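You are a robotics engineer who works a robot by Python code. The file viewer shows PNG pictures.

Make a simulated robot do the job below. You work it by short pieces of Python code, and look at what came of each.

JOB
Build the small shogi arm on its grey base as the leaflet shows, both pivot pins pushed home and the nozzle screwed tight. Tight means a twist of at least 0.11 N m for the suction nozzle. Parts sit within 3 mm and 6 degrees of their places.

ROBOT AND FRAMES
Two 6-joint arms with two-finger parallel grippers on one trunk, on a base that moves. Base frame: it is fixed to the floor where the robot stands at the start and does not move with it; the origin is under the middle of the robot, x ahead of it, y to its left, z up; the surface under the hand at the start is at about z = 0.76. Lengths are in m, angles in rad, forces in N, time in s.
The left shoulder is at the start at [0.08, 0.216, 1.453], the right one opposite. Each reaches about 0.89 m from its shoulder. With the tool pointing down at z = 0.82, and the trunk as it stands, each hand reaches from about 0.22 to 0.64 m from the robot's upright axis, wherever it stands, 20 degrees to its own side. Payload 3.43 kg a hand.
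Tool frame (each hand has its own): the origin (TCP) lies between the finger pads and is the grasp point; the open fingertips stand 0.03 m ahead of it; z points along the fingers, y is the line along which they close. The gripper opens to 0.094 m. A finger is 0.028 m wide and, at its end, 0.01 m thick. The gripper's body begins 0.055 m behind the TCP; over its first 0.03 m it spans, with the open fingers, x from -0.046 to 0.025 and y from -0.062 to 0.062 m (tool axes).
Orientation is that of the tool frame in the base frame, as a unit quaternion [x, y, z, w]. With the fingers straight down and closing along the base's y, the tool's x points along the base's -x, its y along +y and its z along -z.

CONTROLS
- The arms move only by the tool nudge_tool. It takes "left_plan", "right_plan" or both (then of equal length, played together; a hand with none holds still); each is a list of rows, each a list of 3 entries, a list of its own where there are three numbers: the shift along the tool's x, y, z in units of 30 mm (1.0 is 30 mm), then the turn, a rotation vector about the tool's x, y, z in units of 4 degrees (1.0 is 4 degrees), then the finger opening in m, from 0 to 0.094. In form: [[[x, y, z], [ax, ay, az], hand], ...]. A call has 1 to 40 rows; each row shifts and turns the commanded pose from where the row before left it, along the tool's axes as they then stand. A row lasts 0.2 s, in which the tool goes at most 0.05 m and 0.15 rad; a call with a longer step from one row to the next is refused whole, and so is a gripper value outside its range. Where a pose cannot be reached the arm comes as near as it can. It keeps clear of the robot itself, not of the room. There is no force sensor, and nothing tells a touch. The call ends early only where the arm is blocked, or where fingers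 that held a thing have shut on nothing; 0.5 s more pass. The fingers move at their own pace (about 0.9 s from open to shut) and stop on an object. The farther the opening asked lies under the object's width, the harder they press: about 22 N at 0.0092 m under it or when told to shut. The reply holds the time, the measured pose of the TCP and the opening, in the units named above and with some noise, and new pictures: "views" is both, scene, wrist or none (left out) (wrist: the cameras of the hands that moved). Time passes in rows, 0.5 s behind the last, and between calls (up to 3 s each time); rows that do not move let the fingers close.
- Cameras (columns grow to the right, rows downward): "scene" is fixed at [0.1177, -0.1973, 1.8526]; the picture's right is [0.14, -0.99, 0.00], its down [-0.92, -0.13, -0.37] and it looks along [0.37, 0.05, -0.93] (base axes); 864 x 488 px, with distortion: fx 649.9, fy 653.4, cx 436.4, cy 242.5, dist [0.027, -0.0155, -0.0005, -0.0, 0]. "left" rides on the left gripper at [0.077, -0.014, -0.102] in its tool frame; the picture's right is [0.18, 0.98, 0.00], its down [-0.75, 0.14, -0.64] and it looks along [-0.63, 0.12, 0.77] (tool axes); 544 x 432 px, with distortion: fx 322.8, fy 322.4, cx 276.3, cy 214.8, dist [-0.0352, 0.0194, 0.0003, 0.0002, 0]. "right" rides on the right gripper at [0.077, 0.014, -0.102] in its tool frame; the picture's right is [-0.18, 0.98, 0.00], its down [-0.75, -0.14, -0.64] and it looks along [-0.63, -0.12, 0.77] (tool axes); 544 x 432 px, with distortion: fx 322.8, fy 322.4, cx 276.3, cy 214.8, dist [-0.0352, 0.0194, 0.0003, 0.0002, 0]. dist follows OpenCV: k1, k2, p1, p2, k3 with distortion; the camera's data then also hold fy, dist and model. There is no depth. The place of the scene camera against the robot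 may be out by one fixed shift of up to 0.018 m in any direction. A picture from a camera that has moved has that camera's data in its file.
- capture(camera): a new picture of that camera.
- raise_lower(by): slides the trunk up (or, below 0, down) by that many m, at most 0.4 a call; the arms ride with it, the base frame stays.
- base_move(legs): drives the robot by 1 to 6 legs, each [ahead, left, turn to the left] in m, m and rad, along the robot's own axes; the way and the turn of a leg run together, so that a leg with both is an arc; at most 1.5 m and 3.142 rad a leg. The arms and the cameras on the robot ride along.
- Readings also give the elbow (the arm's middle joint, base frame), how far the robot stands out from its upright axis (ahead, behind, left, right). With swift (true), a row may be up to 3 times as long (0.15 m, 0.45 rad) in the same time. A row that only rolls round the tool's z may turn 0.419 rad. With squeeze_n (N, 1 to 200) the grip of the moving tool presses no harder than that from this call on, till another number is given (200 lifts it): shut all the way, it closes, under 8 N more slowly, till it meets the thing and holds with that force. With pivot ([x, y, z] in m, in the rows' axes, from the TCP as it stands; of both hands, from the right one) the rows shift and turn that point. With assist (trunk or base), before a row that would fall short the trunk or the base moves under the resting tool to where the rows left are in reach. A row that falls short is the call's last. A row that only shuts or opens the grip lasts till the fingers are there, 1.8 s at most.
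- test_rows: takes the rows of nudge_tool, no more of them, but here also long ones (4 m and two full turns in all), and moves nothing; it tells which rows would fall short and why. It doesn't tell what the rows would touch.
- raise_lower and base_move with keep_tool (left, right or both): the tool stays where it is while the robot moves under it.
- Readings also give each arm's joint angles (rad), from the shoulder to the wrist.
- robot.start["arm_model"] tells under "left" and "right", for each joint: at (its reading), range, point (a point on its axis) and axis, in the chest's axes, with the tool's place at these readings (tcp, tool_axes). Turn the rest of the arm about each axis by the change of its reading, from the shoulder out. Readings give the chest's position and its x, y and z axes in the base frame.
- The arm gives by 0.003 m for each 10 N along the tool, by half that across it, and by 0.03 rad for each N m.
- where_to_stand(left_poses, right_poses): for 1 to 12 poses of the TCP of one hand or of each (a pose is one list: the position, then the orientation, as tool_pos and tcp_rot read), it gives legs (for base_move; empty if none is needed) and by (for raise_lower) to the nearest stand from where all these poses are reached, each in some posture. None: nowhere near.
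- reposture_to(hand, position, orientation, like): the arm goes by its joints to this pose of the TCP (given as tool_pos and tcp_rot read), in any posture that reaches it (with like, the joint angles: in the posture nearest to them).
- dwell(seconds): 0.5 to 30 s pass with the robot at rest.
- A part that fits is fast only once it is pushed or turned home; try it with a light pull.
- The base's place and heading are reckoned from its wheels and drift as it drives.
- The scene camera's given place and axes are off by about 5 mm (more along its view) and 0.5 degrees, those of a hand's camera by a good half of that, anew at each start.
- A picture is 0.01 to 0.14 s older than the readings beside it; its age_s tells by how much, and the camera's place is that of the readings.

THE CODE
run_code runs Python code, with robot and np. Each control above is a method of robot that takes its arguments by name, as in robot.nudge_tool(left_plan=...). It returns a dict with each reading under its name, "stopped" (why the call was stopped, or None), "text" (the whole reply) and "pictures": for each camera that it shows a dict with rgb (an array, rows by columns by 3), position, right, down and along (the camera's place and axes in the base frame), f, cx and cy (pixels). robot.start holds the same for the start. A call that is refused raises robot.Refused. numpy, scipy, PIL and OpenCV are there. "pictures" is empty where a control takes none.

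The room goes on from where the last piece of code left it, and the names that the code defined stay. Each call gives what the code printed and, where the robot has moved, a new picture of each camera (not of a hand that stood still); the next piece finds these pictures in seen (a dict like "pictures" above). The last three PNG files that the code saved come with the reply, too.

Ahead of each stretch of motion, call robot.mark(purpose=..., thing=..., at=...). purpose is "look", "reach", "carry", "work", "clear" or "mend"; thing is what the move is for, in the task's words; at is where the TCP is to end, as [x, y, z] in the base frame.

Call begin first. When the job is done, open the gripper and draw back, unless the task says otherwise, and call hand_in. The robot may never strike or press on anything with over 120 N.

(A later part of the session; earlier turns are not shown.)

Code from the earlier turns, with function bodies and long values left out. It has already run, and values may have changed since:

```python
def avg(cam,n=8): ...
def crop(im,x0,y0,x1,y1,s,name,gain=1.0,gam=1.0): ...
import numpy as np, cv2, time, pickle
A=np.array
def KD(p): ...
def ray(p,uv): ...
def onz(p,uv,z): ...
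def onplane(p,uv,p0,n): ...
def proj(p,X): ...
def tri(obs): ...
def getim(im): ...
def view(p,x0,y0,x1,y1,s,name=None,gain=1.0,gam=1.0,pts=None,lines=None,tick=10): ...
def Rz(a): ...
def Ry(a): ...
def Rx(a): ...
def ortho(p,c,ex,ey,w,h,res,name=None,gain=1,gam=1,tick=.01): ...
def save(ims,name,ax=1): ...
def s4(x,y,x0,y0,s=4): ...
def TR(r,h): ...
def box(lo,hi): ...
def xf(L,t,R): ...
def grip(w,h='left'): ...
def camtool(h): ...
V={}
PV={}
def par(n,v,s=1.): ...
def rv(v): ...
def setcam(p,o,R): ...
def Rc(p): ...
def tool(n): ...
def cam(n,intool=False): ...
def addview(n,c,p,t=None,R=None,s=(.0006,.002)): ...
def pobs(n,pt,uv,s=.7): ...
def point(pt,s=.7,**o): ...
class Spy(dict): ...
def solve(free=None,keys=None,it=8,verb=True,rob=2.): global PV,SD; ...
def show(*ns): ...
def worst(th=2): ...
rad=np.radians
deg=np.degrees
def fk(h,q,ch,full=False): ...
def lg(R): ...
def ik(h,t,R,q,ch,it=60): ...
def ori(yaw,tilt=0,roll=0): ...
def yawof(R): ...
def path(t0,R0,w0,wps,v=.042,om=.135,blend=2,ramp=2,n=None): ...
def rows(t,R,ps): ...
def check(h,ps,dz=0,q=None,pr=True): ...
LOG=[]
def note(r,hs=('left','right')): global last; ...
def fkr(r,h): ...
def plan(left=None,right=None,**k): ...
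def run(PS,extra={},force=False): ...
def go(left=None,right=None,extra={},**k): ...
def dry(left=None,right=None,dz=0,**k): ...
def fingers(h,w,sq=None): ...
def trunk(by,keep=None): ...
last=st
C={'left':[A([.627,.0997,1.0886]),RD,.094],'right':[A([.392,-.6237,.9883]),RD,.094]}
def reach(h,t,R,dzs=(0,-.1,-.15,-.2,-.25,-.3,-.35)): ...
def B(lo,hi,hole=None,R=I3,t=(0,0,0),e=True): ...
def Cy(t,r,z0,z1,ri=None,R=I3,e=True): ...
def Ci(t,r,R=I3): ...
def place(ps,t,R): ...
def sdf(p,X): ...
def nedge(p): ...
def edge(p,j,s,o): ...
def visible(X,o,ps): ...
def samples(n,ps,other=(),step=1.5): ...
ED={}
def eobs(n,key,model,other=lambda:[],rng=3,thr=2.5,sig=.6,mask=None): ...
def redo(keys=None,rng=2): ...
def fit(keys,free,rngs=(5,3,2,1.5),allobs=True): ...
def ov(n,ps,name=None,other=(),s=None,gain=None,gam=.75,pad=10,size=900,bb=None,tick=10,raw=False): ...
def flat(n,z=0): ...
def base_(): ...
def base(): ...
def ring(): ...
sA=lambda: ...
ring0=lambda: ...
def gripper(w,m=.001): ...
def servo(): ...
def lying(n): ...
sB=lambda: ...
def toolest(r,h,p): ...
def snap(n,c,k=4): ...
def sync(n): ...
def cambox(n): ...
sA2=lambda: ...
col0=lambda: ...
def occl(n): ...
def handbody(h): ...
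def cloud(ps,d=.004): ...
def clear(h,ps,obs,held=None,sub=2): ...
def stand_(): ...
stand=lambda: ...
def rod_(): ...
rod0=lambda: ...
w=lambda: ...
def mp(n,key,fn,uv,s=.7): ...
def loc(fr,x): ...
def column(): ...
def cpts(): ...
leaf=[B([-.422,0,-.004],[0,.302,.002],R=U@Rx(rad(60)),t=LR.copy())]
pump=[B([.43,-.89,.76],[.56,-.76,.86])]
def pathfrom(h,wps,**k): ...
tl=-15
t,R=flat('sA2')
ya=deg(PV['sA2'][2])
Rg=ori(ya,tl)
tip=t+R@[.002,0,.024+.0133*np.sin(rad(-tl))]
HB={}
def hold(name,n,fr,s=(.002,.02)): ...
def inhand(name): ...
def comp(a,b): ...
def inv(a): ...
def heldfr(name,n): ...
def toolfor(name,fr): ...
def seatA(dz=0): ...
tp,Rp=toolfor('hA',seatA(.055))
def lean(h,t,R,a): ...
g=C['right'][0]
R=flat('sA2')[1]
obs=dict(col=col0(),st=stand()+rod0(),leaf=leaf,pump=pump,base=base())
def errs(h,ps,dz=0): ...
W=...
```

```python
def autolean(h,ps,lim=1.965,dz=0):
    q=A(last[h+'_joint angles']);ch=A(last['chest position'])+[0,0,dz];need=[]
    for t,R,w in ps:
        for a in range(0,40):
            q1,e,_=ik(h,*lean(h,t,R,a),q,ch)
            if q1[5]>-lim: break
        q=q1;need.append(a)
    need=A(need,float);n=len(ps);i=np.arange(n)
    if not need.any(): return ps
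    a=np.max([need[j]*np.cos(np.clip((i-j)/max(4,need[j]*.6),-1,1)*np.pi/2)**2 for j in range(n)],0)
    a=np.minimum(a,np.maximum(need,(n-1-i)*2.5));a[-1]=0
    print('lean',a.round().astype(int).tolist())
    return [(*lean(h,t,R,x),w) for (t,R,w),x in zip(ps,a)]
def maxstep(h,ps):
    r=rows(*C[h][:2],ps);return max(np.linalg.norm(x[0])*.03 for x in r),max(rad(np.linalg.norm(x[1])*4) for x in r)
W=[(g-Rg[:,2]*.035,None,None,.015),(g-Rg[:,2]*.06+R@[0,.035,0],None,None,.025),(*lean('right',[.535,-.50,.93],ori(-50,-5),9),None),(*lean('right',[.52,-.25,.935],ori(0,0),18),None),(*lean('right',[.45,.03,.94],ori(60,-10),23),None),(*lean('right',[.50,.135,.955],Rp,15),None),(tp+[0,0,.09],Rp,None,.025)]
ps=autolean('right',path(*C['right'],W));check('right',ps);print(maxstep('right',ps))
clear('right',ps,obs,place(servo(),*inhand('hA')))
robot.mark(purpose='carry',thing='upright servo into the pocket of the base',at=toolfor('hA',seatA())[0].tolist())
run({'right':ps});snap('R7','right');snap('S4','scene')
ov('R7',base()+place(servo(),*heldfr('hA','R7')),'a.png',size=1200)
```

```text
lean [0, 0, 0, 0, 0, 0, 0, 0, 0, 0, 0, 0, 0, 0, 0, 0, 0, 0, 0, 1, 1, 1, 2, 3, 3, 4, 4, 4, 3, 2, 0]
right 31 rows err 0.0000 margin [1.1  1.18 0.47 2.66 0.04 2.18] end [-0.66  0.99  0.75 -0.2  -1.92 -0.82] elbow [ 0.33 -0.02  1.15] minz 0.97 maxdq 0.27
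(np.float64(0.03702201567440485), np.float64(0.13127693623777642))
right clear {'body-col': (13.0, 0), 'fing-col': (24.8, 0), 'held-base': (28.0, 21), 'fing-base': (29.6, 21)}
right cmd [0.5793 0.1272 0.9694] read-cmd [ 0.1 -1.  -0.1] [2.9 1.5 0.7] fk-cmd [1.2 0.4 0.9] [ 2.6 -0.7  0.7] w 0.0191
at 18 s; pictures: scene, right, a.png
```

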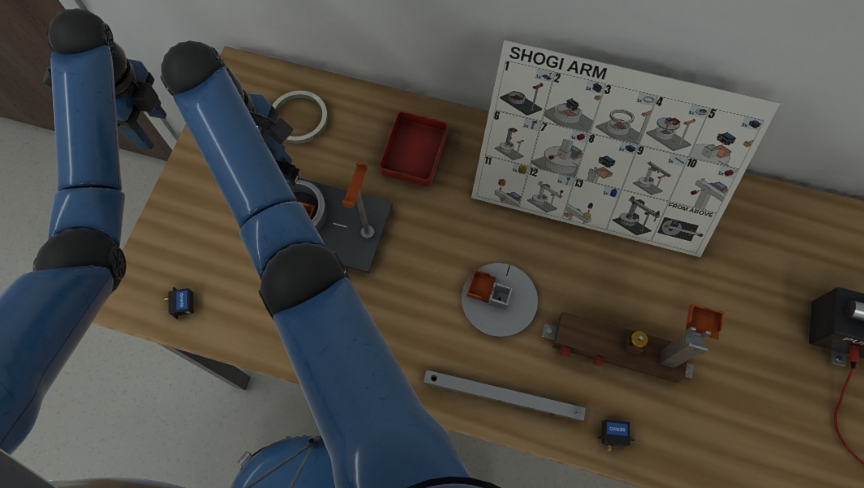

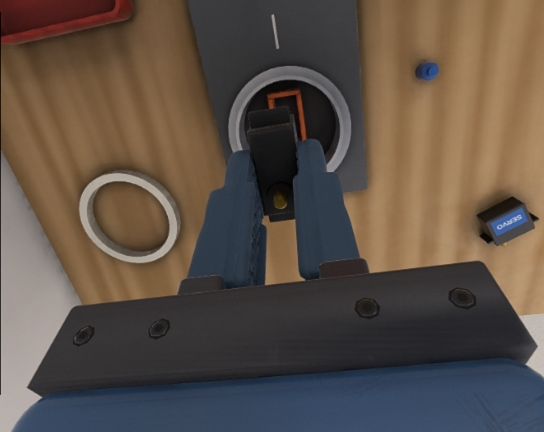

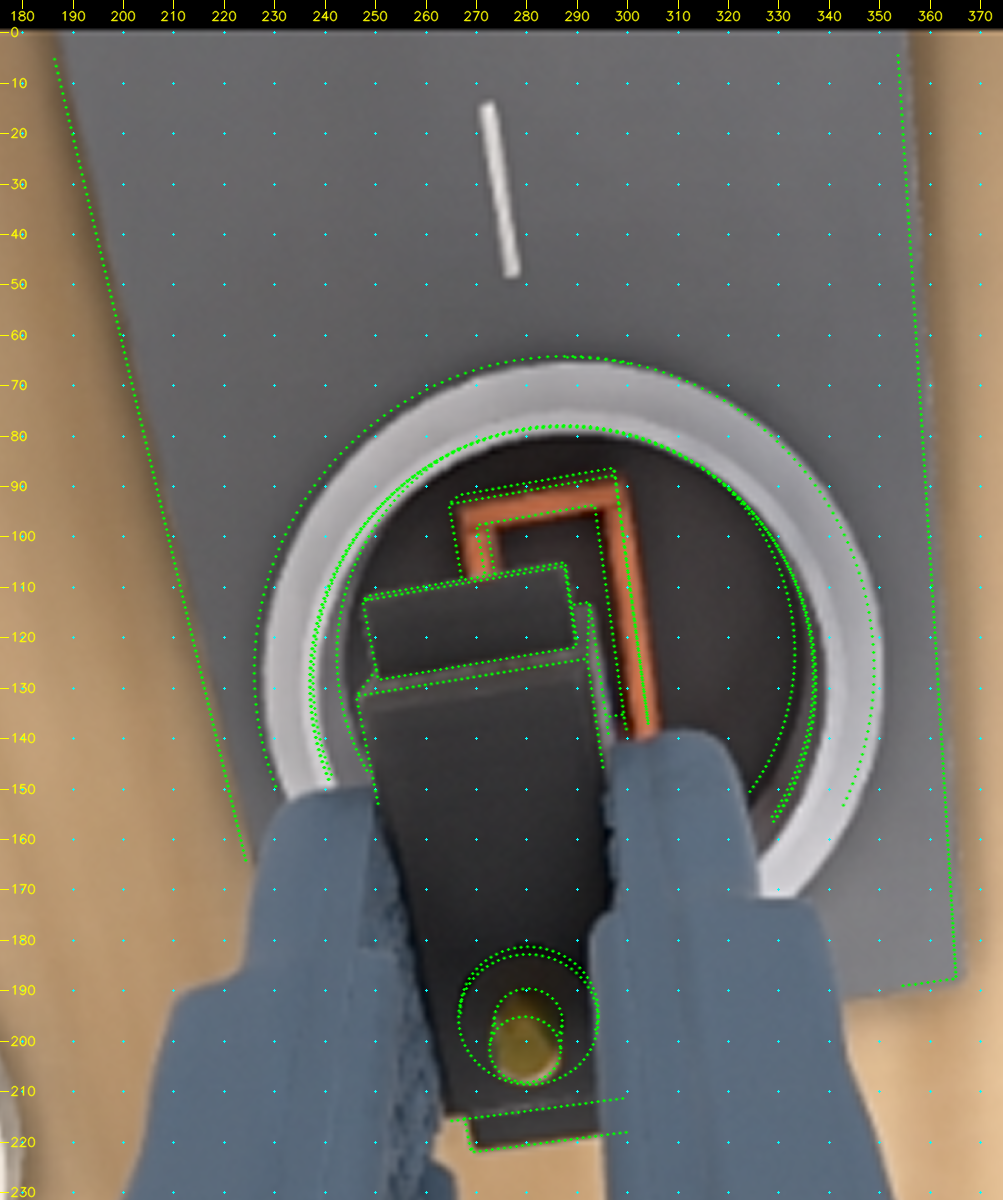

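```python
def tool(n):
    v=V[n];t,R=v['t'],v['Rt']
    for k in('d_'+n,v.get('grp')):
        if k in PV: d=PV[k];t=t+d[:3];R=rv(d[3:])@R
    return t,R
def grp(g,*ns):
    g='g_'+g
    if g not in PV: par(g,np.zeros(6),[.0012]*3+[.003]*3)
    for n in ns: V[n]['grp']=g
grp('Rst','R2','R3','R4','R5','R6');grp('Rb1','R7')
for n in('R0','R1','L0'): grp(n,n)
grp('L1','L1','L2')
trunk(-.09);snap('R8','right');grp('Rb1','R8')
hA=lambda n:place(servo(),*heldfr('hA',n))
for n in('R7','R8'):
    eobs(n,'base',base,lambda n=n:hA(n));eobs(n,'ring',ring0);eobs(n,'sB',sB);eobs(n,'hA',lambda n=n:hA(n))
ks=[k for k in ED if k[0] in('R7','R8')]
fit(ks,['g_Rb1','d_R7','d_R8'],(5,3,2))
PV['drum'][3]=.046;PV['drum'][4]=PV['drum'][2]+.004
fit(list(ED),None,(1.5,1.2));show('g_Rb1','g_Rst','d_R7','d_R8','base','zt','plate','drum','pock','sv','hA','rg','c_right','c_left','c_scene')
save([ov('R8',base()+hA('R8'),size=900,bb=[180,40,390,250]),ov('R8',base(),size=900,bb=[180,40,390,250],raw=True,gain=1.6)],'a.png')
```

```text
left cmd [0.6462 0.3704 0.8306] read-cmd [-2.4  0.6  0.1] [-0.  -0.6 -0.1] fk-cmd [-1.6 -0.3  0.9] [-1.7  1.1  1.1] w 0.0497
right cmd [0.5793 0.1272 0.8794] read-cmd [ 0.3 -0.6  0.9] [ 4.2 -0.   0.9] fk-cmd [ 0.8 -1.2  1.5] [1.3 0.7 1.1] w 0.0191
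chest [0.0005, -0.0009, 1.2333]
rms 0.39 n 3139 N 18
rms 0.29 n 12469 N 313
g_Rb1 [ 0.8 -0.6 -0.2  0.  -2.   0.8] +- [0.7 0.8 0.7 1.8 1.7 1.8]
g_Rst [-0.1  0.6  0.6  1.2 -0.4  0.3] +- [0.7 0.7 0.6 1.6 1.6 1.6]
d_R7 [-0.3 -0.5 -0.1 -1.   0.2  0.5] +- [0.4 0.4 0.4 1.1 1.  1. ]
d_R8 [ 0.5  0.4  0.1  1.  -0.7 -0.3] +- [0.4 0.4 0.4 1.1 1.  1. ]
base [  579.1   127.3 -1709.6] +- [0.7 0.7 1.4]
zt [759.2] +- [0.7]
plate [-74.5 159.4  69.8  10. ] +- [0.1 0.4 0.1 0.2]
drum [54.  43.7 39.  46.7 43.  11. ] +- [0.1 0.1 0.2 0.1 0.2 0.3]
pock [-14.7  34.3  14.4  33.9   4.1] +- [0.2 0.1 0.  0.4 0.1]
sv [39.8 19.6 35.2 53.1 25.2 28.5 10.1  5.9  3.   3.1  9.5 17.5] +- [0.1 0.1 0.2 0.2 0.3 0.3 0.1 0.  0.3 0.  0.3 0.1]
hA [ 0.3 -0.5 -0.  11.2 -2.4 -4.2] +- [0.3 0.2 0.4 2.5 3.3 2.5]
rg [56.  47.1 11.6] +- [0.1 0.1 0.1]
c_right [ 2.4 -0.1  2.9  1.3 -0.8 -3.6] +- [0.4 0.3 0.5 1.5 1.6 1.6]
c_left [-0.2 -0.8  1.1  7.5  5.6 -1.8] +- [0.5 0.4 0.7 2.4 2.4 2. ]
c_scene [13.  -3.8 -6.8  0.3 -6.2 -0. ] +- [1.1 1.5 1.4 0.8 1.2 1.2]
at 20 s; pictures: scene, right, left, a.png
```

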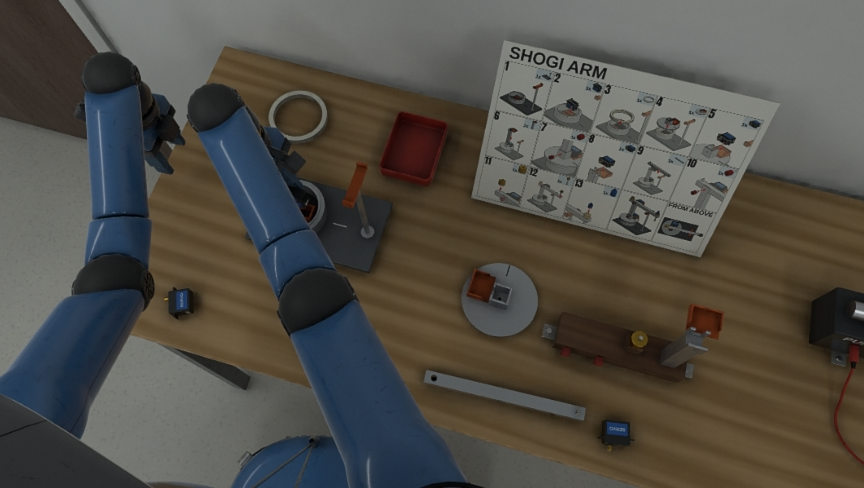

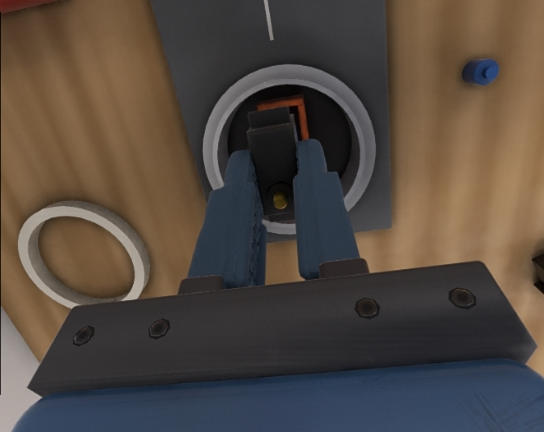

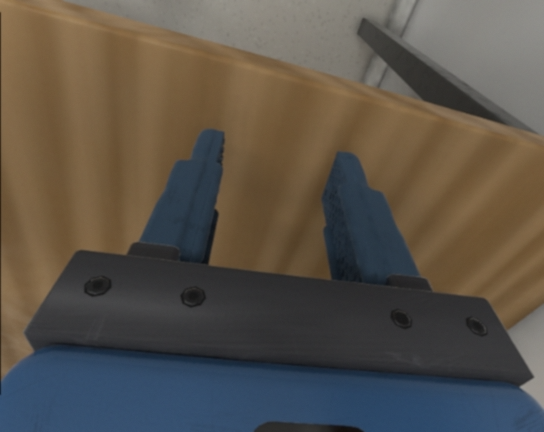

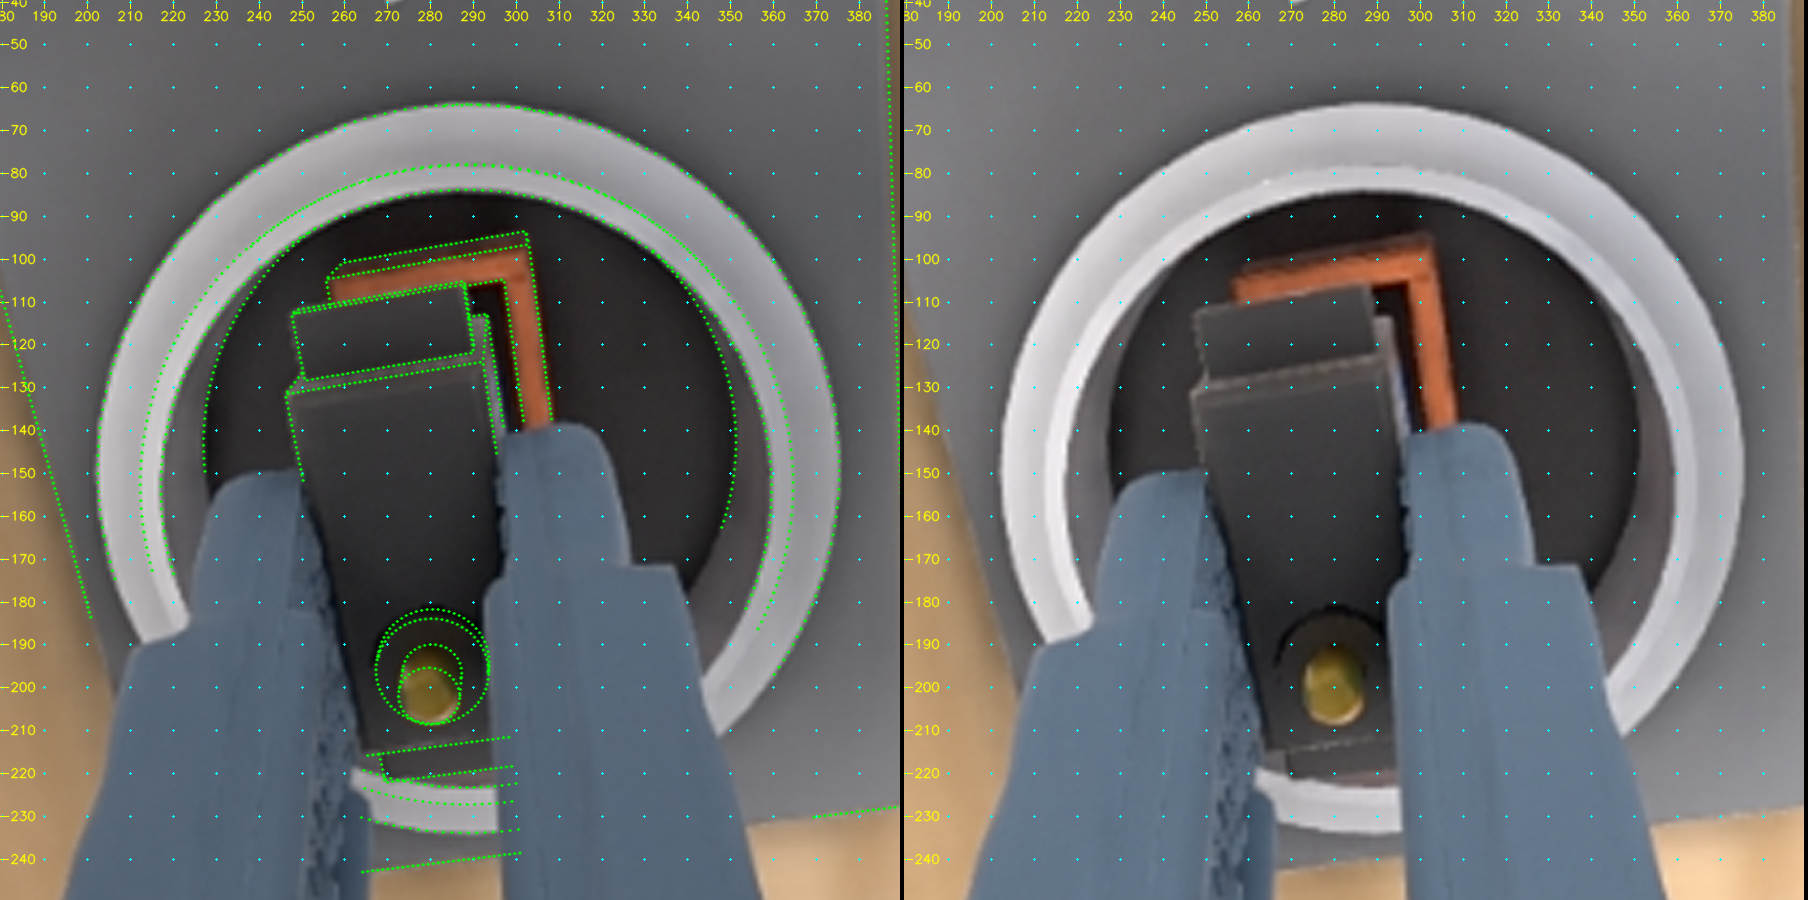

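```python
def aim(n,fr,k=1.):
    h=V[n]['cam'];t,R=tool(n);c=LOG[V[n]['log']][1][h]
    return fr[0]+k*(c[0]-t),rv(k*lg(c[1]@R.T))@fr[1]
def rel(a,b,s=''):
    t,R=comp(inv(a),b);print(s,'mm',np.round(t*1e3,2),'deg',np.round(deg(lg(R)),2));return t,R
rel(seatA(),heldfr('hA','R8'))
go(right=[(*aim('R8',toolfor('hA',seatA(.040))),None,.012),(*aim('R8',toolfor('hA',seatA(.0275))),None,.007)])
def look(n,h,g,items,free=(),rngs=(3,2,1.2),k=4):
    snap(n,h,k);grp(g,n)
    for key,m in items.items():
        eobs(n,key,lambda m=m:m(n),lambda key=key:sum([o(n) for kk,o in items.items() if kk!=key],[]))
    fit([(n,k) for k in items],['d_'+n,*free],rngs);show('d_'+n,*free)
it={'base':lambda n:base(),'hA':hA,'ring':lambda n:ring0()}
look('R9','right','Rb1',it,['hA']);rel(seatA(),heldfr('hA','R9'))
def both(n,ps,bb,name='a.png',size=800,gain=1.6): save([ov(n,ps,size=size,bb=bb),ov(n,ps,size=size,bb=bb,raw=True,gain=gain)],name)
both('R9',base()+hA('R9'),[220,70,340,190])
```

```text
mm [-0.27 -1.66 55.33] deg [ 0.26 -0.22  0.1 ]
right cmd [0.5775 0.1279 0.8515] read-cmd [ 0.8 -1.3 -1.5] [-1.8 -2.5  2.2] fk-cmd [ 2.2 -1.7  1.7] [ 0.8 -4.3  1.9] w 0.0191
rms 0.29 n 2218 N 12
d_R9 [ 0.1 -0.4  0.3  2.1  0.3 -0.2] +- [0.  0.  0.  0.6 0.3 0.2]
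hA [ 0.3 -0.4 -0.  12.6 -3.5 -3.2] +- [0.1 0.1 0.1 1.6 2.2 1.4]
 mm [-1.16 -0.54 26.47] deg [-0.06  0.04  0.12]
at 21 s; pictures: scene, right, a.png
```

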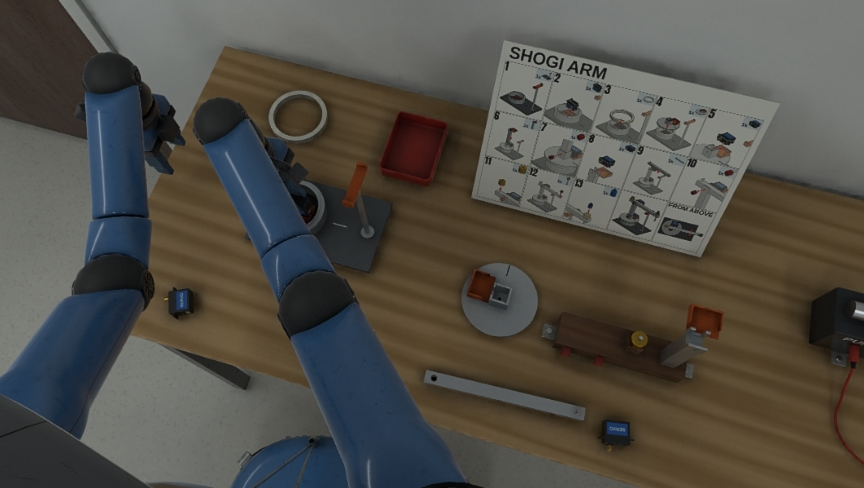

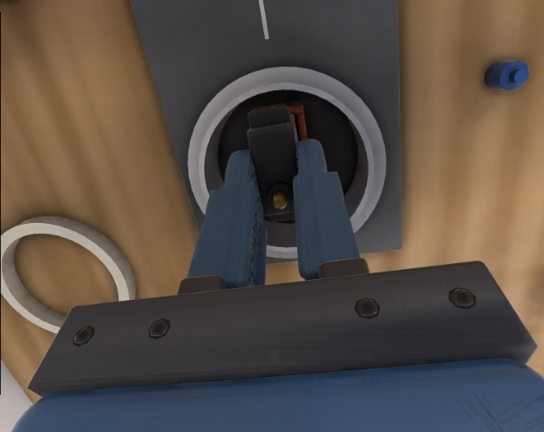

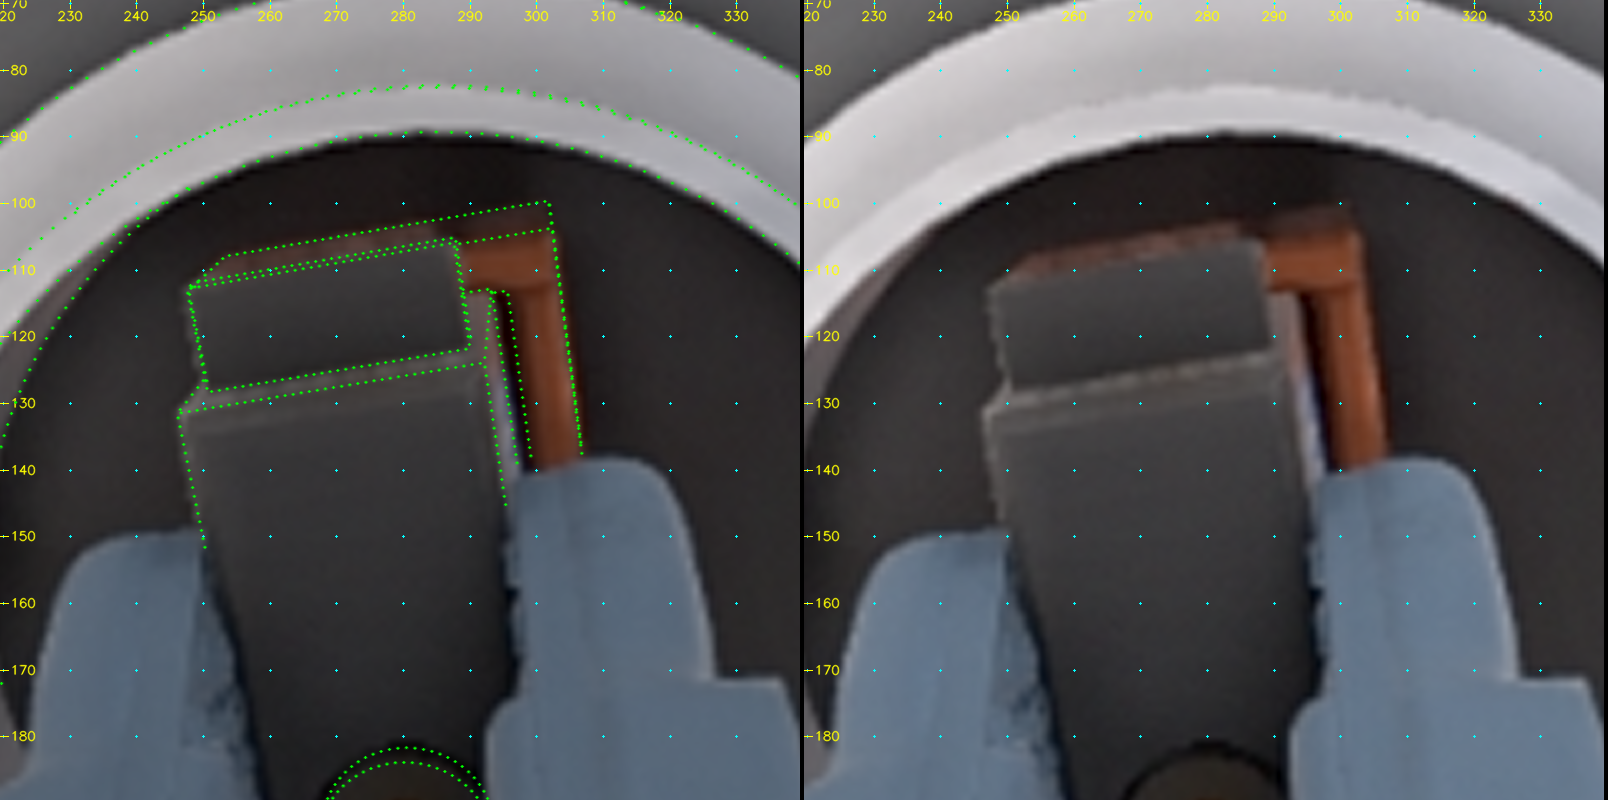

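```python
go(right=[(*aim('R9',toolfor('hA',seatA(.0265))),None,.001),(*aim('R9',toolfor('hA',seatA(.017))),None,.004)],blend=1)
look('R10','right','Rb1',it);rel(seatA(),heldfr('hA','R10'))
both('R10',base()+hA('R10'),[220,70,340,230])
```

```text
right cmd [0.5772 0.1291 0.842 ] read-cmd [-0.6 -0.5  6.9] [-5.7 -6.4  2. ] fk-cmd [ 1.2 -0.2  6.4] [-5.  -4.9  2.8] w 0.0191
rms 0.3 n 1683 N 6
d_R10 [ 0.  -0.8  0.6  1.3  0.3  0.3] +- [0.  0.  0.  0.6 0.3 0.2]
 mm [ 0.33  0.28 24.14] deg [-0.22  0.3   0.04]
at 23 s; pictures: scene, a.png
```

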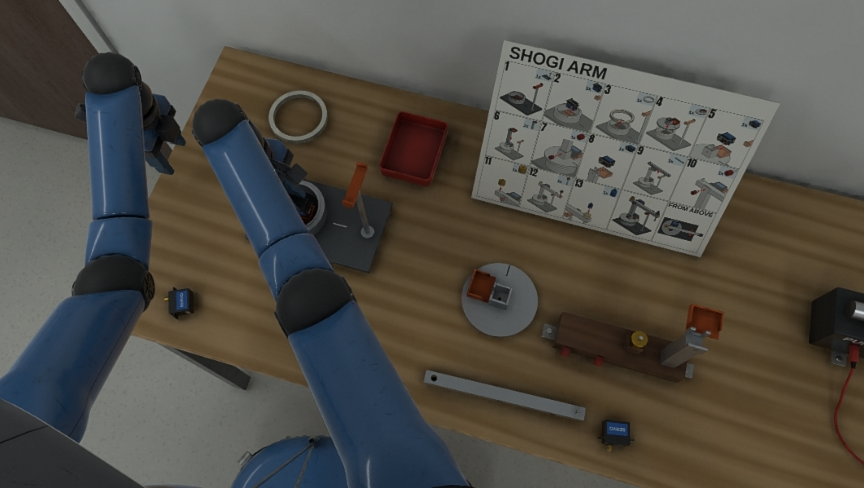

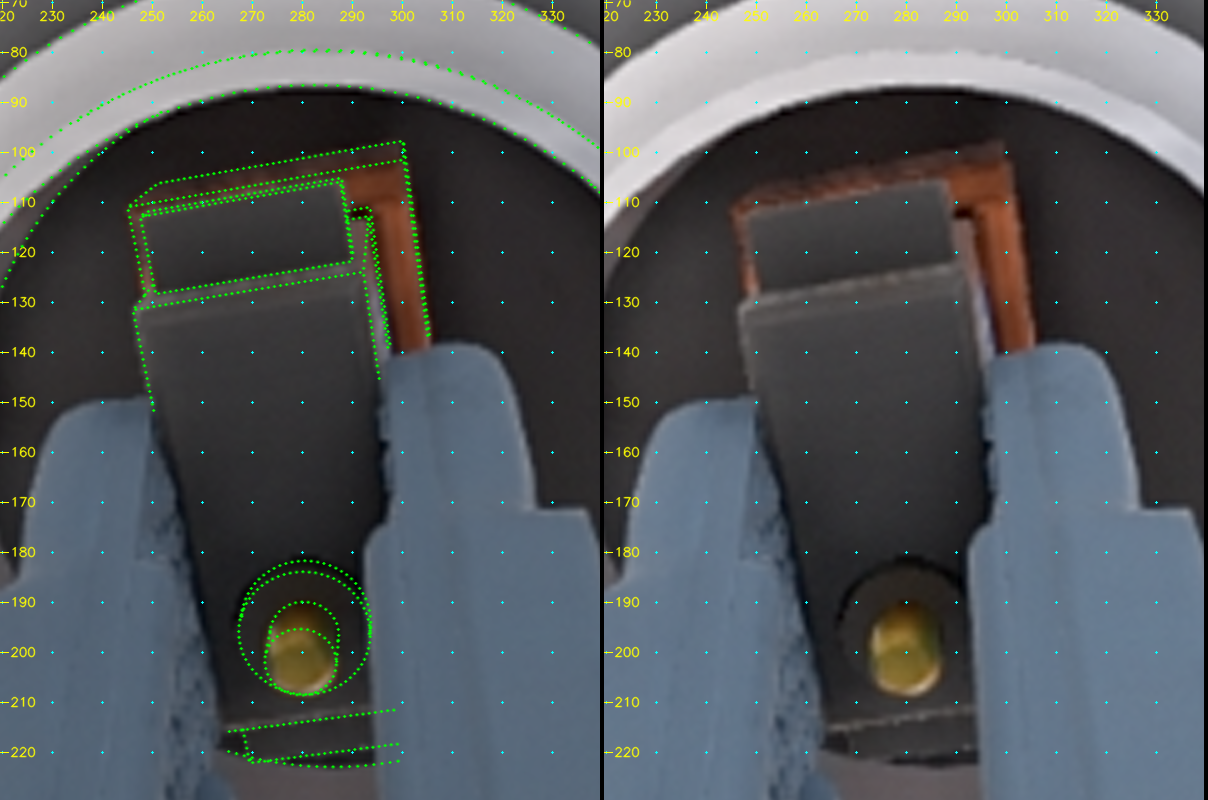

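```python
def off(fr,x=0,y=0,z=0): return fr[0]+fr[1]@A([x,y,z])*1e-3,fr[1]
T=lambda x,y,z:aim('R9',toolfor('hA',off(seatA(),x,y,z)))
go(right=[(*T(-.3,-.3,22.7),None,.004),(*T(-1.0,-.9,22.7),None,.0005),(*T(-.4,-.35,21),None,.001)],blend=.5)
look('R11','right','Rb1',it,['hA']);rel(seatA(),heldfr('hA','R11'))
both('R11',base()+hA('R11'),[220,70,340,230])
```

```text
right cmd [0.5775 0.1286 0.846 ] read-cmd [ 0.8 -0.7 -0.7] [-1.4 -4.9  4.5] fk-cmd [ 1.  -0.4 -0.5] [-0.5 -4.1  2.7] w 0.0191
rms 0.31 n 2585 N 12
d_R11 [-0.  -0.3  0.4  0.5  0.1  0.3] +- [0.  0.  0.  0.6 0.3 0.2]
hA [ 0.4 -0.4 -0.  12.4 -6.  -2.6] +- [0.1 0.  0.1 1.3 1.9 1.1]
 mm [-0.01  0.43 19.96] deg [-0.12 -0.04  0.17]
at 24 s; pictures: scene, right, a.png
```

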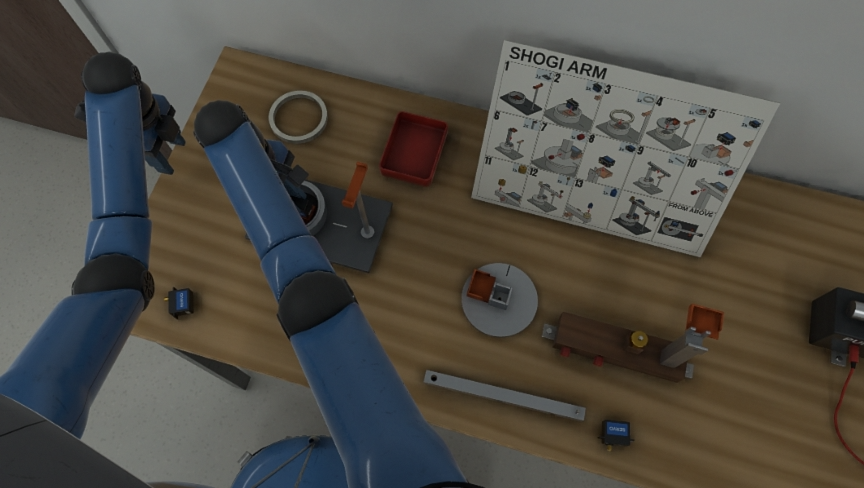

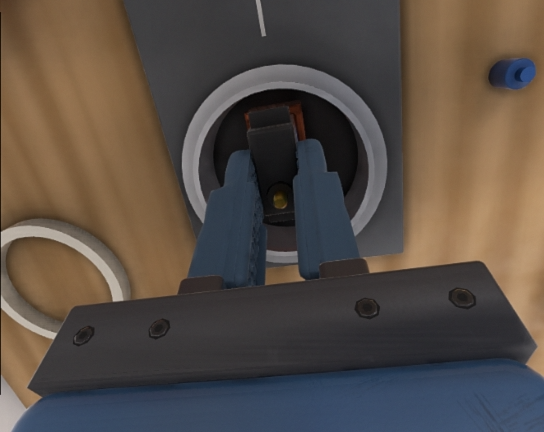

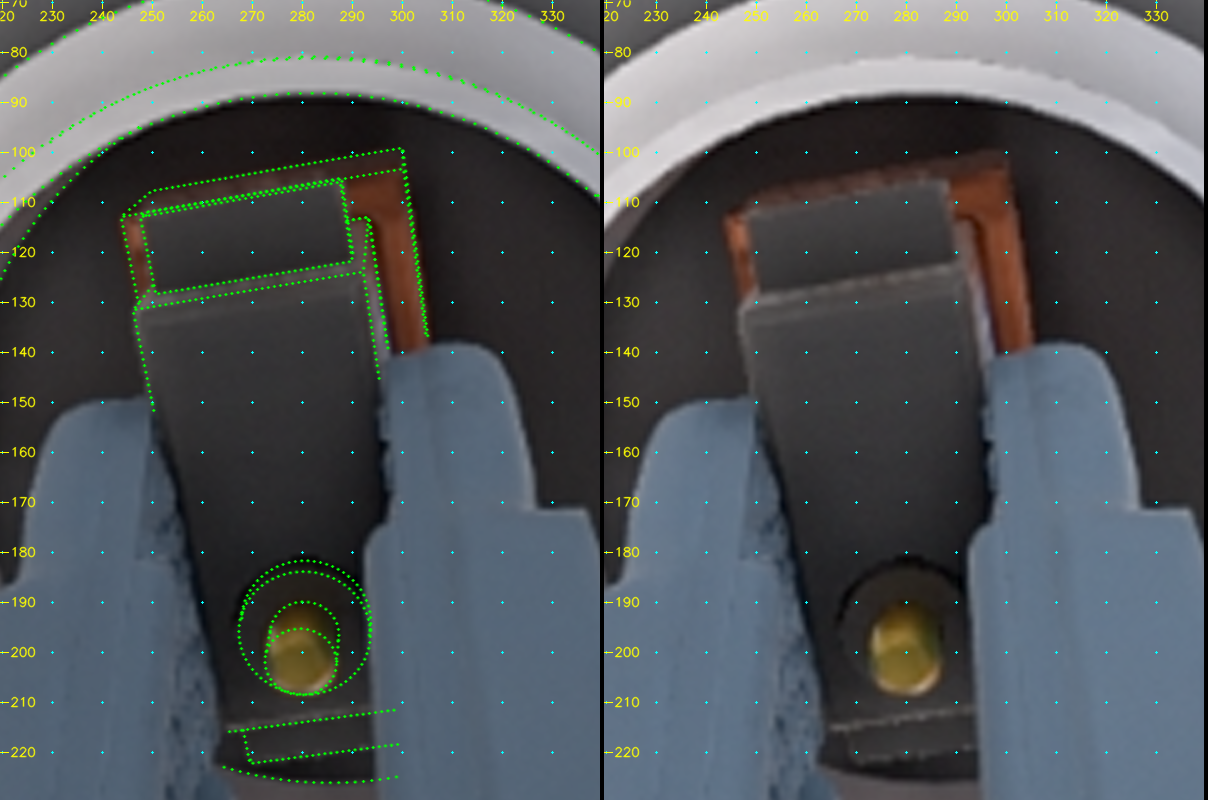

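```python
go(right=[(*T(-.4,-.6,3),None,.006),(*T(-.4,-.6,-4),None,.003)],blend=1)
look('R12','right','Rb1',it,['hA']);rel(seatA(),heldfr('hA','R12'))
both('R12',base()+hA('R12'),[220,70,340,230])
print(loc(comp(inv(flat('base')),tool('R12')),[[-.0133,0,.03],[.0133,0,.03]]))
```

```text
right cmd [0.5777 0.1286 0.821 ] read-cmd [ 0.9 -0.7  6.4] [ 1.2 -3.1  2. ] fk-cmd [ 0.6 -0.9  7.3] [ 2.  -3.9  3.1] w 0.0191
rms 0.33 n 2606 N 12
d_R12 [-0.3 -0.3  1.1  2.1  0.3  0.7] +- [0.  0.  0.  0.7 0.3 0.3]
hA [ 0.4 -0.4 -0.1 12.4 -6.9 -2.4] +- [0.1 0.  0.1 1.3 1.8 1.1]
 mm [-0.07  0.33  4.1 ] deg [-0.03 -0.16  0.13]
[[-0.0043 -0.0003  0.0372]
 [ 0.0214 -0.0003  0.0443]]
at 26 s; pictures: scene, right, a.png
```

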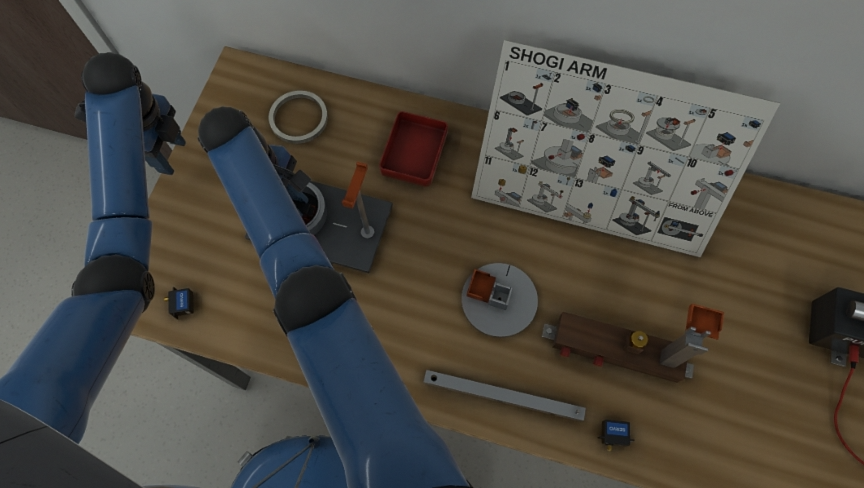

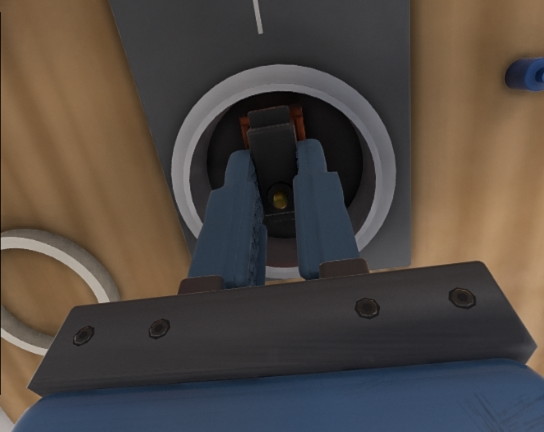

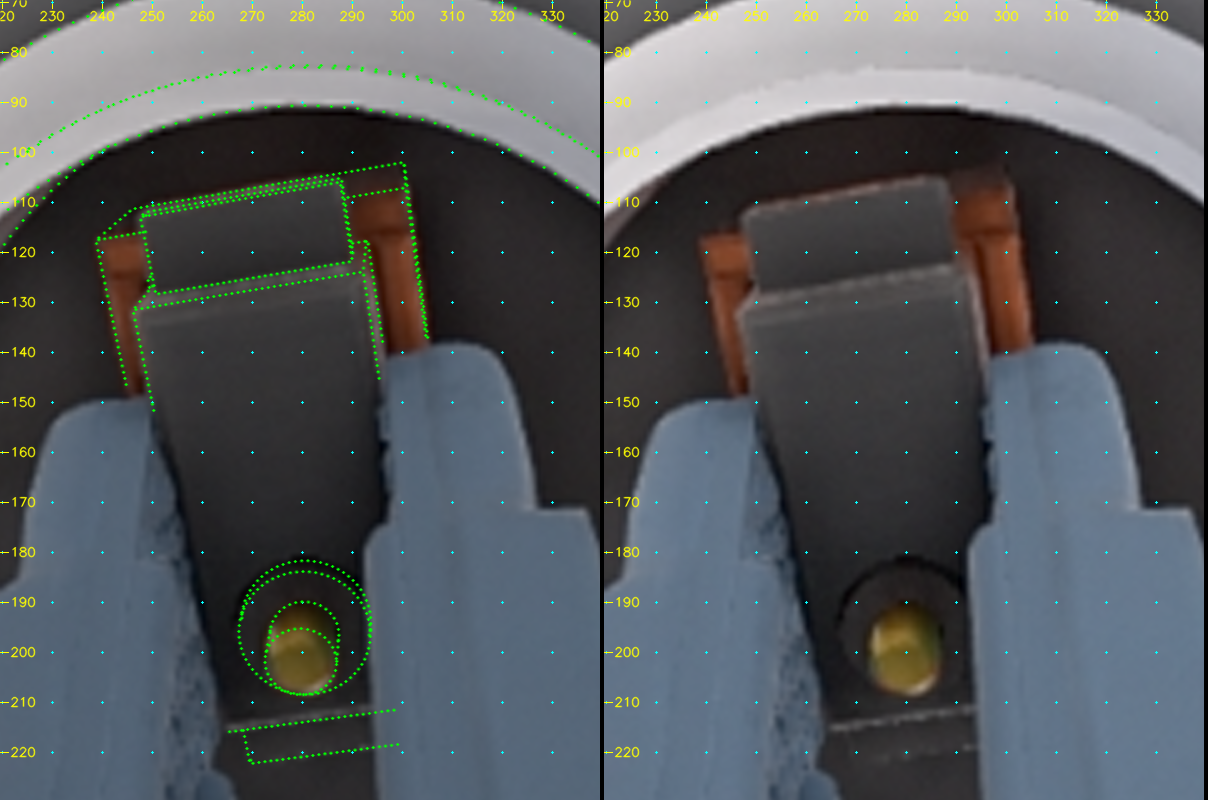

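```python
clear('right',[(*tool('R12'),.019)],dict(base=base()))
print(last['right_elbow'],last['right_joint angles'])
Sm=dict(cam('S0'));Sm['f32']=np.mean([getim(V[n]['pic']) for n in('S0','S1','S2','S3')],0)
p0,p1,pv,ph,pw=PV['pock']
def fl(z): return loc(flat('base'),[[p1-pw,pv-pw,z],[p0+pw,pv-pw,z],[p0+pw,-pv+pw,z]])
a=view(Sm,280,192,320,226,20,None,4,.8,lines=[(fl(.010),0),(fl(.014),1),(fl(ph),2)]);b=view(Sm,280,192,320,226,20,None,4,.8)
save([a,b],'a.png')
for z in np.arange(0,.036,.002):
    uv=proj(Sm,loc(flat('base'),[[u,pv-pw,z] for u in np.linspace(0,.022,20)])).astype(np.float32)
    print(round(z*1e3),cv2.remap(Sm['f32'],uv[None,:,0],uv[None,:,1],cv2.INTER_CUBIC)[0].mean(0).round(1))
def fl2(z): return loc(flat('base'),[[p1-pw,pv-pw,z],[p1-pw,-pv+pw,z]])
save([view(cam('L1'),200,200,240,250,16,None,3,.8,lines=[(fl2(.010),0),(fl2(.014),1),(fl2(ph),2)]),view(cam('L1'),200,200,240,250,16,None,3,.8),view(cam('S4'),455,255,545,345,9,None,1.8,.8)],'b.png')
```

```text
right clear {'fing-base': (3.2, 0)}
[0.3344, -0.0125, 1.0714] [-0.668, 1.012, 0.0, 0.529, -0.195, -1.73, -0.78]
0 [19.1 12.5 10.1]
2 [18.  11.4  9.2]
4 [17.2 10.2  7.7]
6 [16.7  8.7  6. ]
8 [17.9  8.4  5.1]
10 [21.4  9.7  5.8]
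12 [26.3 12.3  7.5]
14 [31.2 14.7  9.1]
16 [34.7 16.1  9.7]
18 [36.4 16.1  9.1]
20 [37.3 15.7  8.1]
22 [37.7 15.   6.9]
24 [37.9 14.   5.3]
26 [38.2 12.7  3.2]
28 [39.9 12.1  1.5]
30 [45.2 14.3  2.2]
32 [55.8 21.5  7.7]
34 [72.  34.5 19.1]
at 26 s; pictures: a.png
```

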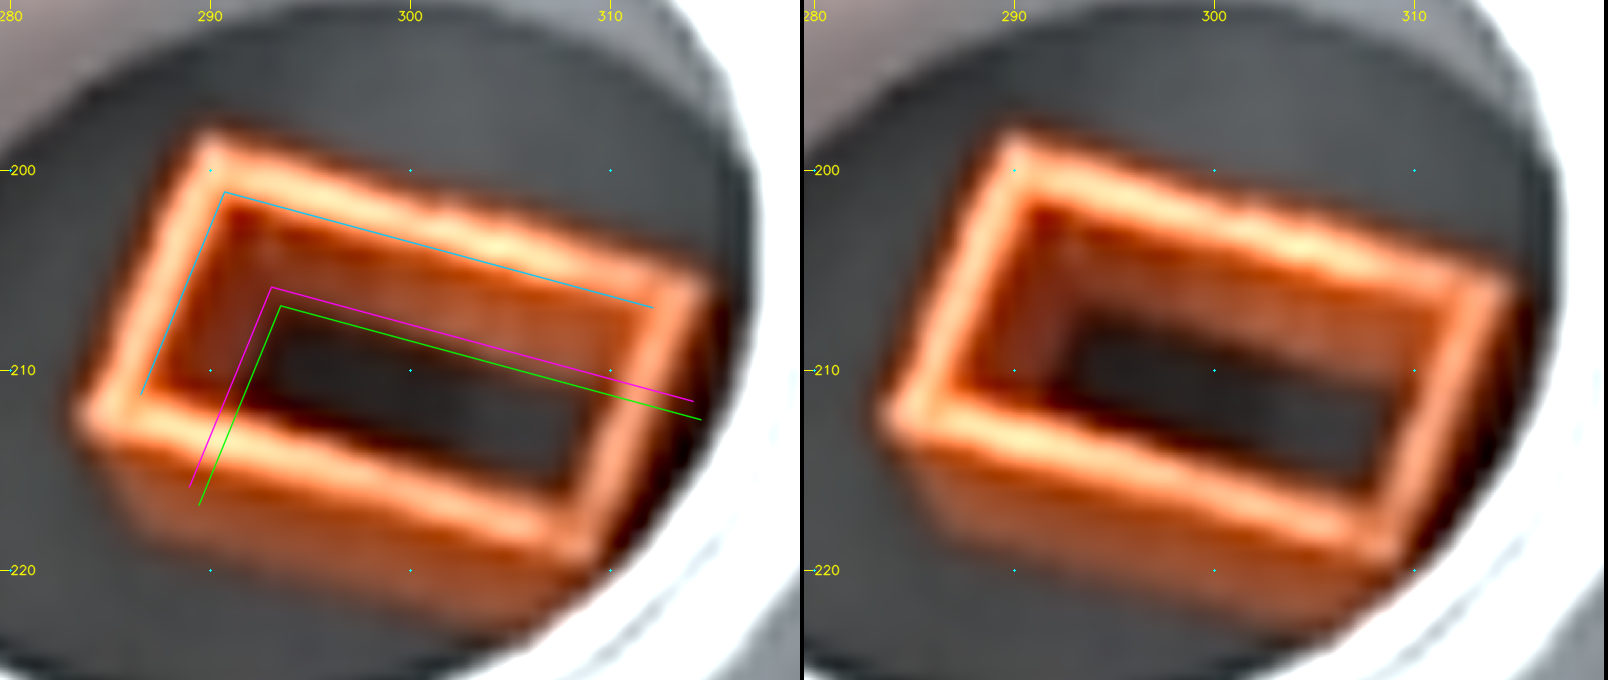

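```python
robot.mark(purpose='work',thing='press the base servo home',at=toolfor('hA',seatA())[0].tolist())
go(right=[(*T(-.4,-.6,-9),None,.0025)],blend=1)
par('hA2',np.zeros(6),[.001,.0005,.003,.005,.03,.005]);HB['hA2']=inhand('hA')
hA2=lambda n:place(servo(),*heldfr('hA2',n));it={'base':lambda n:base(),'hA':hA2,'ring':lambda n:ring0()}
look('R13','right','Rb1',it,['hA2']);rel(seatA(),heldfr('hA2','R13'))
both('R13',base()+hA2('R13'),[220,70,340,230])
print(loc(comp(inv(flat('base')),tool('R13')),[[-.0133,0,.03],[.0133,0,.03]]))
```

```text
right cmd [0.5777 0.1287 0.816 ] read-cmd [ 1.1 -0.7 11.3] [-0.2  2.6  1.5] fk-cmd [ 1.  -1.2 12. ] [-0.6  1.9 -0.5] w 0.0191
rms 0.32 n 1466 N 12
d_R13 [-0.1 -0.5  1.6  1.7 -0.   0. ] +- [0.  0.  0.  0.7 0.3 0.3]
hA2 [ 0.3 -0.  -0.1  0.3 -7.5  1.1] +- [0.2 0.2 0.2 4.2 5.5 2.5]
 mm [0.11 0.48 3.94] deg [ 0.28 -0.38 -0.05]
[[-0.0042 -0.0003  0.0371]
 [ 0.0214 -0.0003  0.0443]]
at 27 s; pictures: scene, a.png
```

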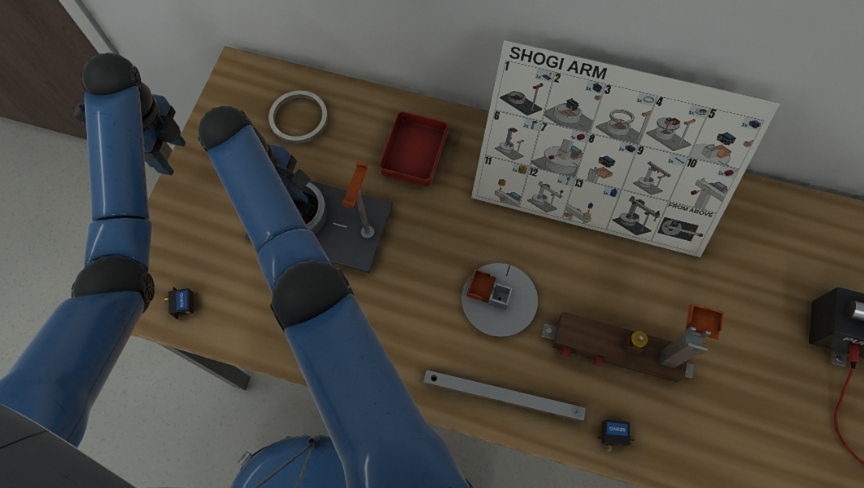

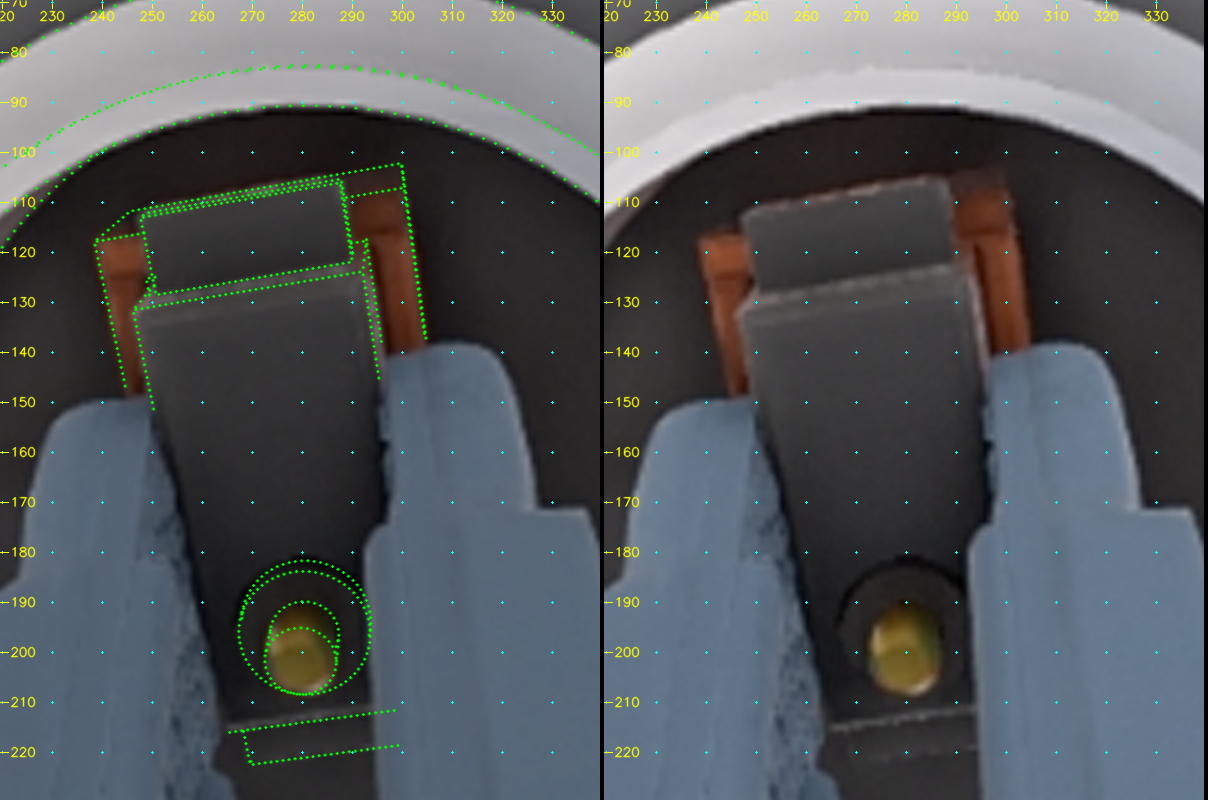

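```python
par('flo',[.0437,.011],.003);par('flo2',[.011],.003)
def flo(): return place([Cy([0,0,0],PV['flo'][0],0,PV['flo'][1],e=[1])],*flat('base'))
def flo2(): p0,p1,pv,ph,pw=PV['pock'];return place([B([p0,-pv,PV['flo2'][0]],[p1,pv,ph])],*flat('base'))
for n,m in(('R7',hA),('R8',hA),('R9',hA),('R13',hA2),('S0',None),('L1',None),('L0',None)):
    c=cam(n);b=base();o=[b[1],b[2],b[4]]+(m(n) if m else [])
    zs=np.arange(.004,.022,.001);pr=[];an=np.linspace(0,2*np.pi,200);ri=PV['drum'][1]
    X=lambda z,r=ri:loc(flat('base'),np.c_[r*np.cos(an),r*np.sin(an),0*an+z])
    k=visible(X(.004,ri-.0005),c['position'],o+occl(n))&visible(X(.022,ri-.0005),c['position'],o+occl(n))
    sens=np.linalg.norm(proj(c,X(.01))-proj(c,X(.01,ri-.001)),axis=1);nn=(proj(c,X(.01))-proj(c,X(.01,ri-.001)))/sens[:,None]
    sz=((proj(c,X(.011))-proj(c,X(.01)))*nn).sum(1);k&=sz>.6*sz[k].max()
    for z in zs:
        uv=proj(c,X(z)[k]).astype(np.float32);pr.append(cv2.remap(getim(c),uv[None,:,0],uv[None,:,1],cv2.INTER_CUBIC)[0].mean())
    print(n,k.sum(),'px/mm %.2f'%sz[k].mean(),np.round(np.diff(pr),1))
print((zs[1:]-.0005)*1e3)
for n in('R8','R9','R11','R13'):
    c=cam(n);pr=[];zs=np.arange(0,.036,.002)
    for z in zs:
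        uv=proj(c,loc(flat('base'),[[p1,v,z] for v in np.linspace(-.013,-.009,8)])).astype(np.float32);pr.append(cv2.remap(getim(c),uv[None,:,0],uv[None,:,1],cv2.INTER_CUBIC)[0].mean(0)[0])
    print(n,np.round(pr,0))
save([view(cam('L1'),200,200,240,250,16,None,3,.8,lines=[(fl2(.010),0),(fl2(.014),1),(fl2(ph),2)]),view(cam('L1'),200,200,240,250,16,None,3,.8),view(cam('S4'),455,255,545,345,9,None,1.8,.8)],'b.png')
```

```text
R7 32 px/mm 0.17 [-0.2  0.2  0.7  1.4  2.3  3.   3.7  3.9  4.   3.4  2.7  2.   1.3  0.7  0.2 -0.1 -0.2]
R8 25 px/mm 0.23 [-0.4 -0.2  0.3  1.3  2.3  3.5  4.6  4.9  4.1  3.4  2.3  1.   0.2 -0.1  0.1  0.3  0.4]
R9 2 px/mm 0.52 [-4.9 -2.  -2.2 -1.3 -0.2  3.5  6.7  9.1  6.8  1.1 -0.2  0.1  0.  -0.1  0.3  0.7  1.4]
R13 17 px/mm 0.77 [-0.3 -0.6 -0.9 -1.  -1.1 -0.3  3.4  7.9  3.3  0.   0.4  0.5  0.7  0.9  1.   0.9  0.5]
S0 58 px/mm 0.23 [-0.4 -0.3  0.1  0.9  2.   2.9  3.5  3.6  2.9  1.8  0.8  0.2  0.  -0.   0.1  0.2  0.3]
L1 18 px/mm 0.31 [-0.4 -0.1  0.4  1.2  2.1  2.8  3.1  2.9  2.5  1.7  1.1  0.8  0.5  0.6  0.6  0.6  0.7]
L0 85 px/mm 0.17 [0.8 1.1 1.3 1.4 1.6 1.8 1.9 1.8 1.7 1.6 1.4 1.3 1.1 0.8 0.7 0.6 0.5]
[ 4.5  5.5  6.5  7.5  8.5  9.5 10.5 11.5 12.5 13.5 14.5 15.5 16.5 17.5 18.5 19.5 20.5]
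R8 [ 9. 10. 12. 14. 18. 22. 26. 29. 31. 33. 33. 34. 34. 35. 37. 40. 44. 49.]
R9 [ 8.  8.  9. 10. 12. 14. 17. 20. 22. 23. 24. 25. 25. 26. 27. 28. 30. 33.]
R11 [ 8.  8.  9. 10. 12. 15. 18. 20. 22. 22. 23. 23. 24. 25. 25. 27. 29. 31.]
R13 [10. 10. 10. 11. 11. 13. 15. 17. 19. 20. 21. 22. 22. 23. 24. 26. 29. 31.]
at 27 s; pictures: none, as the robot has not moved
```

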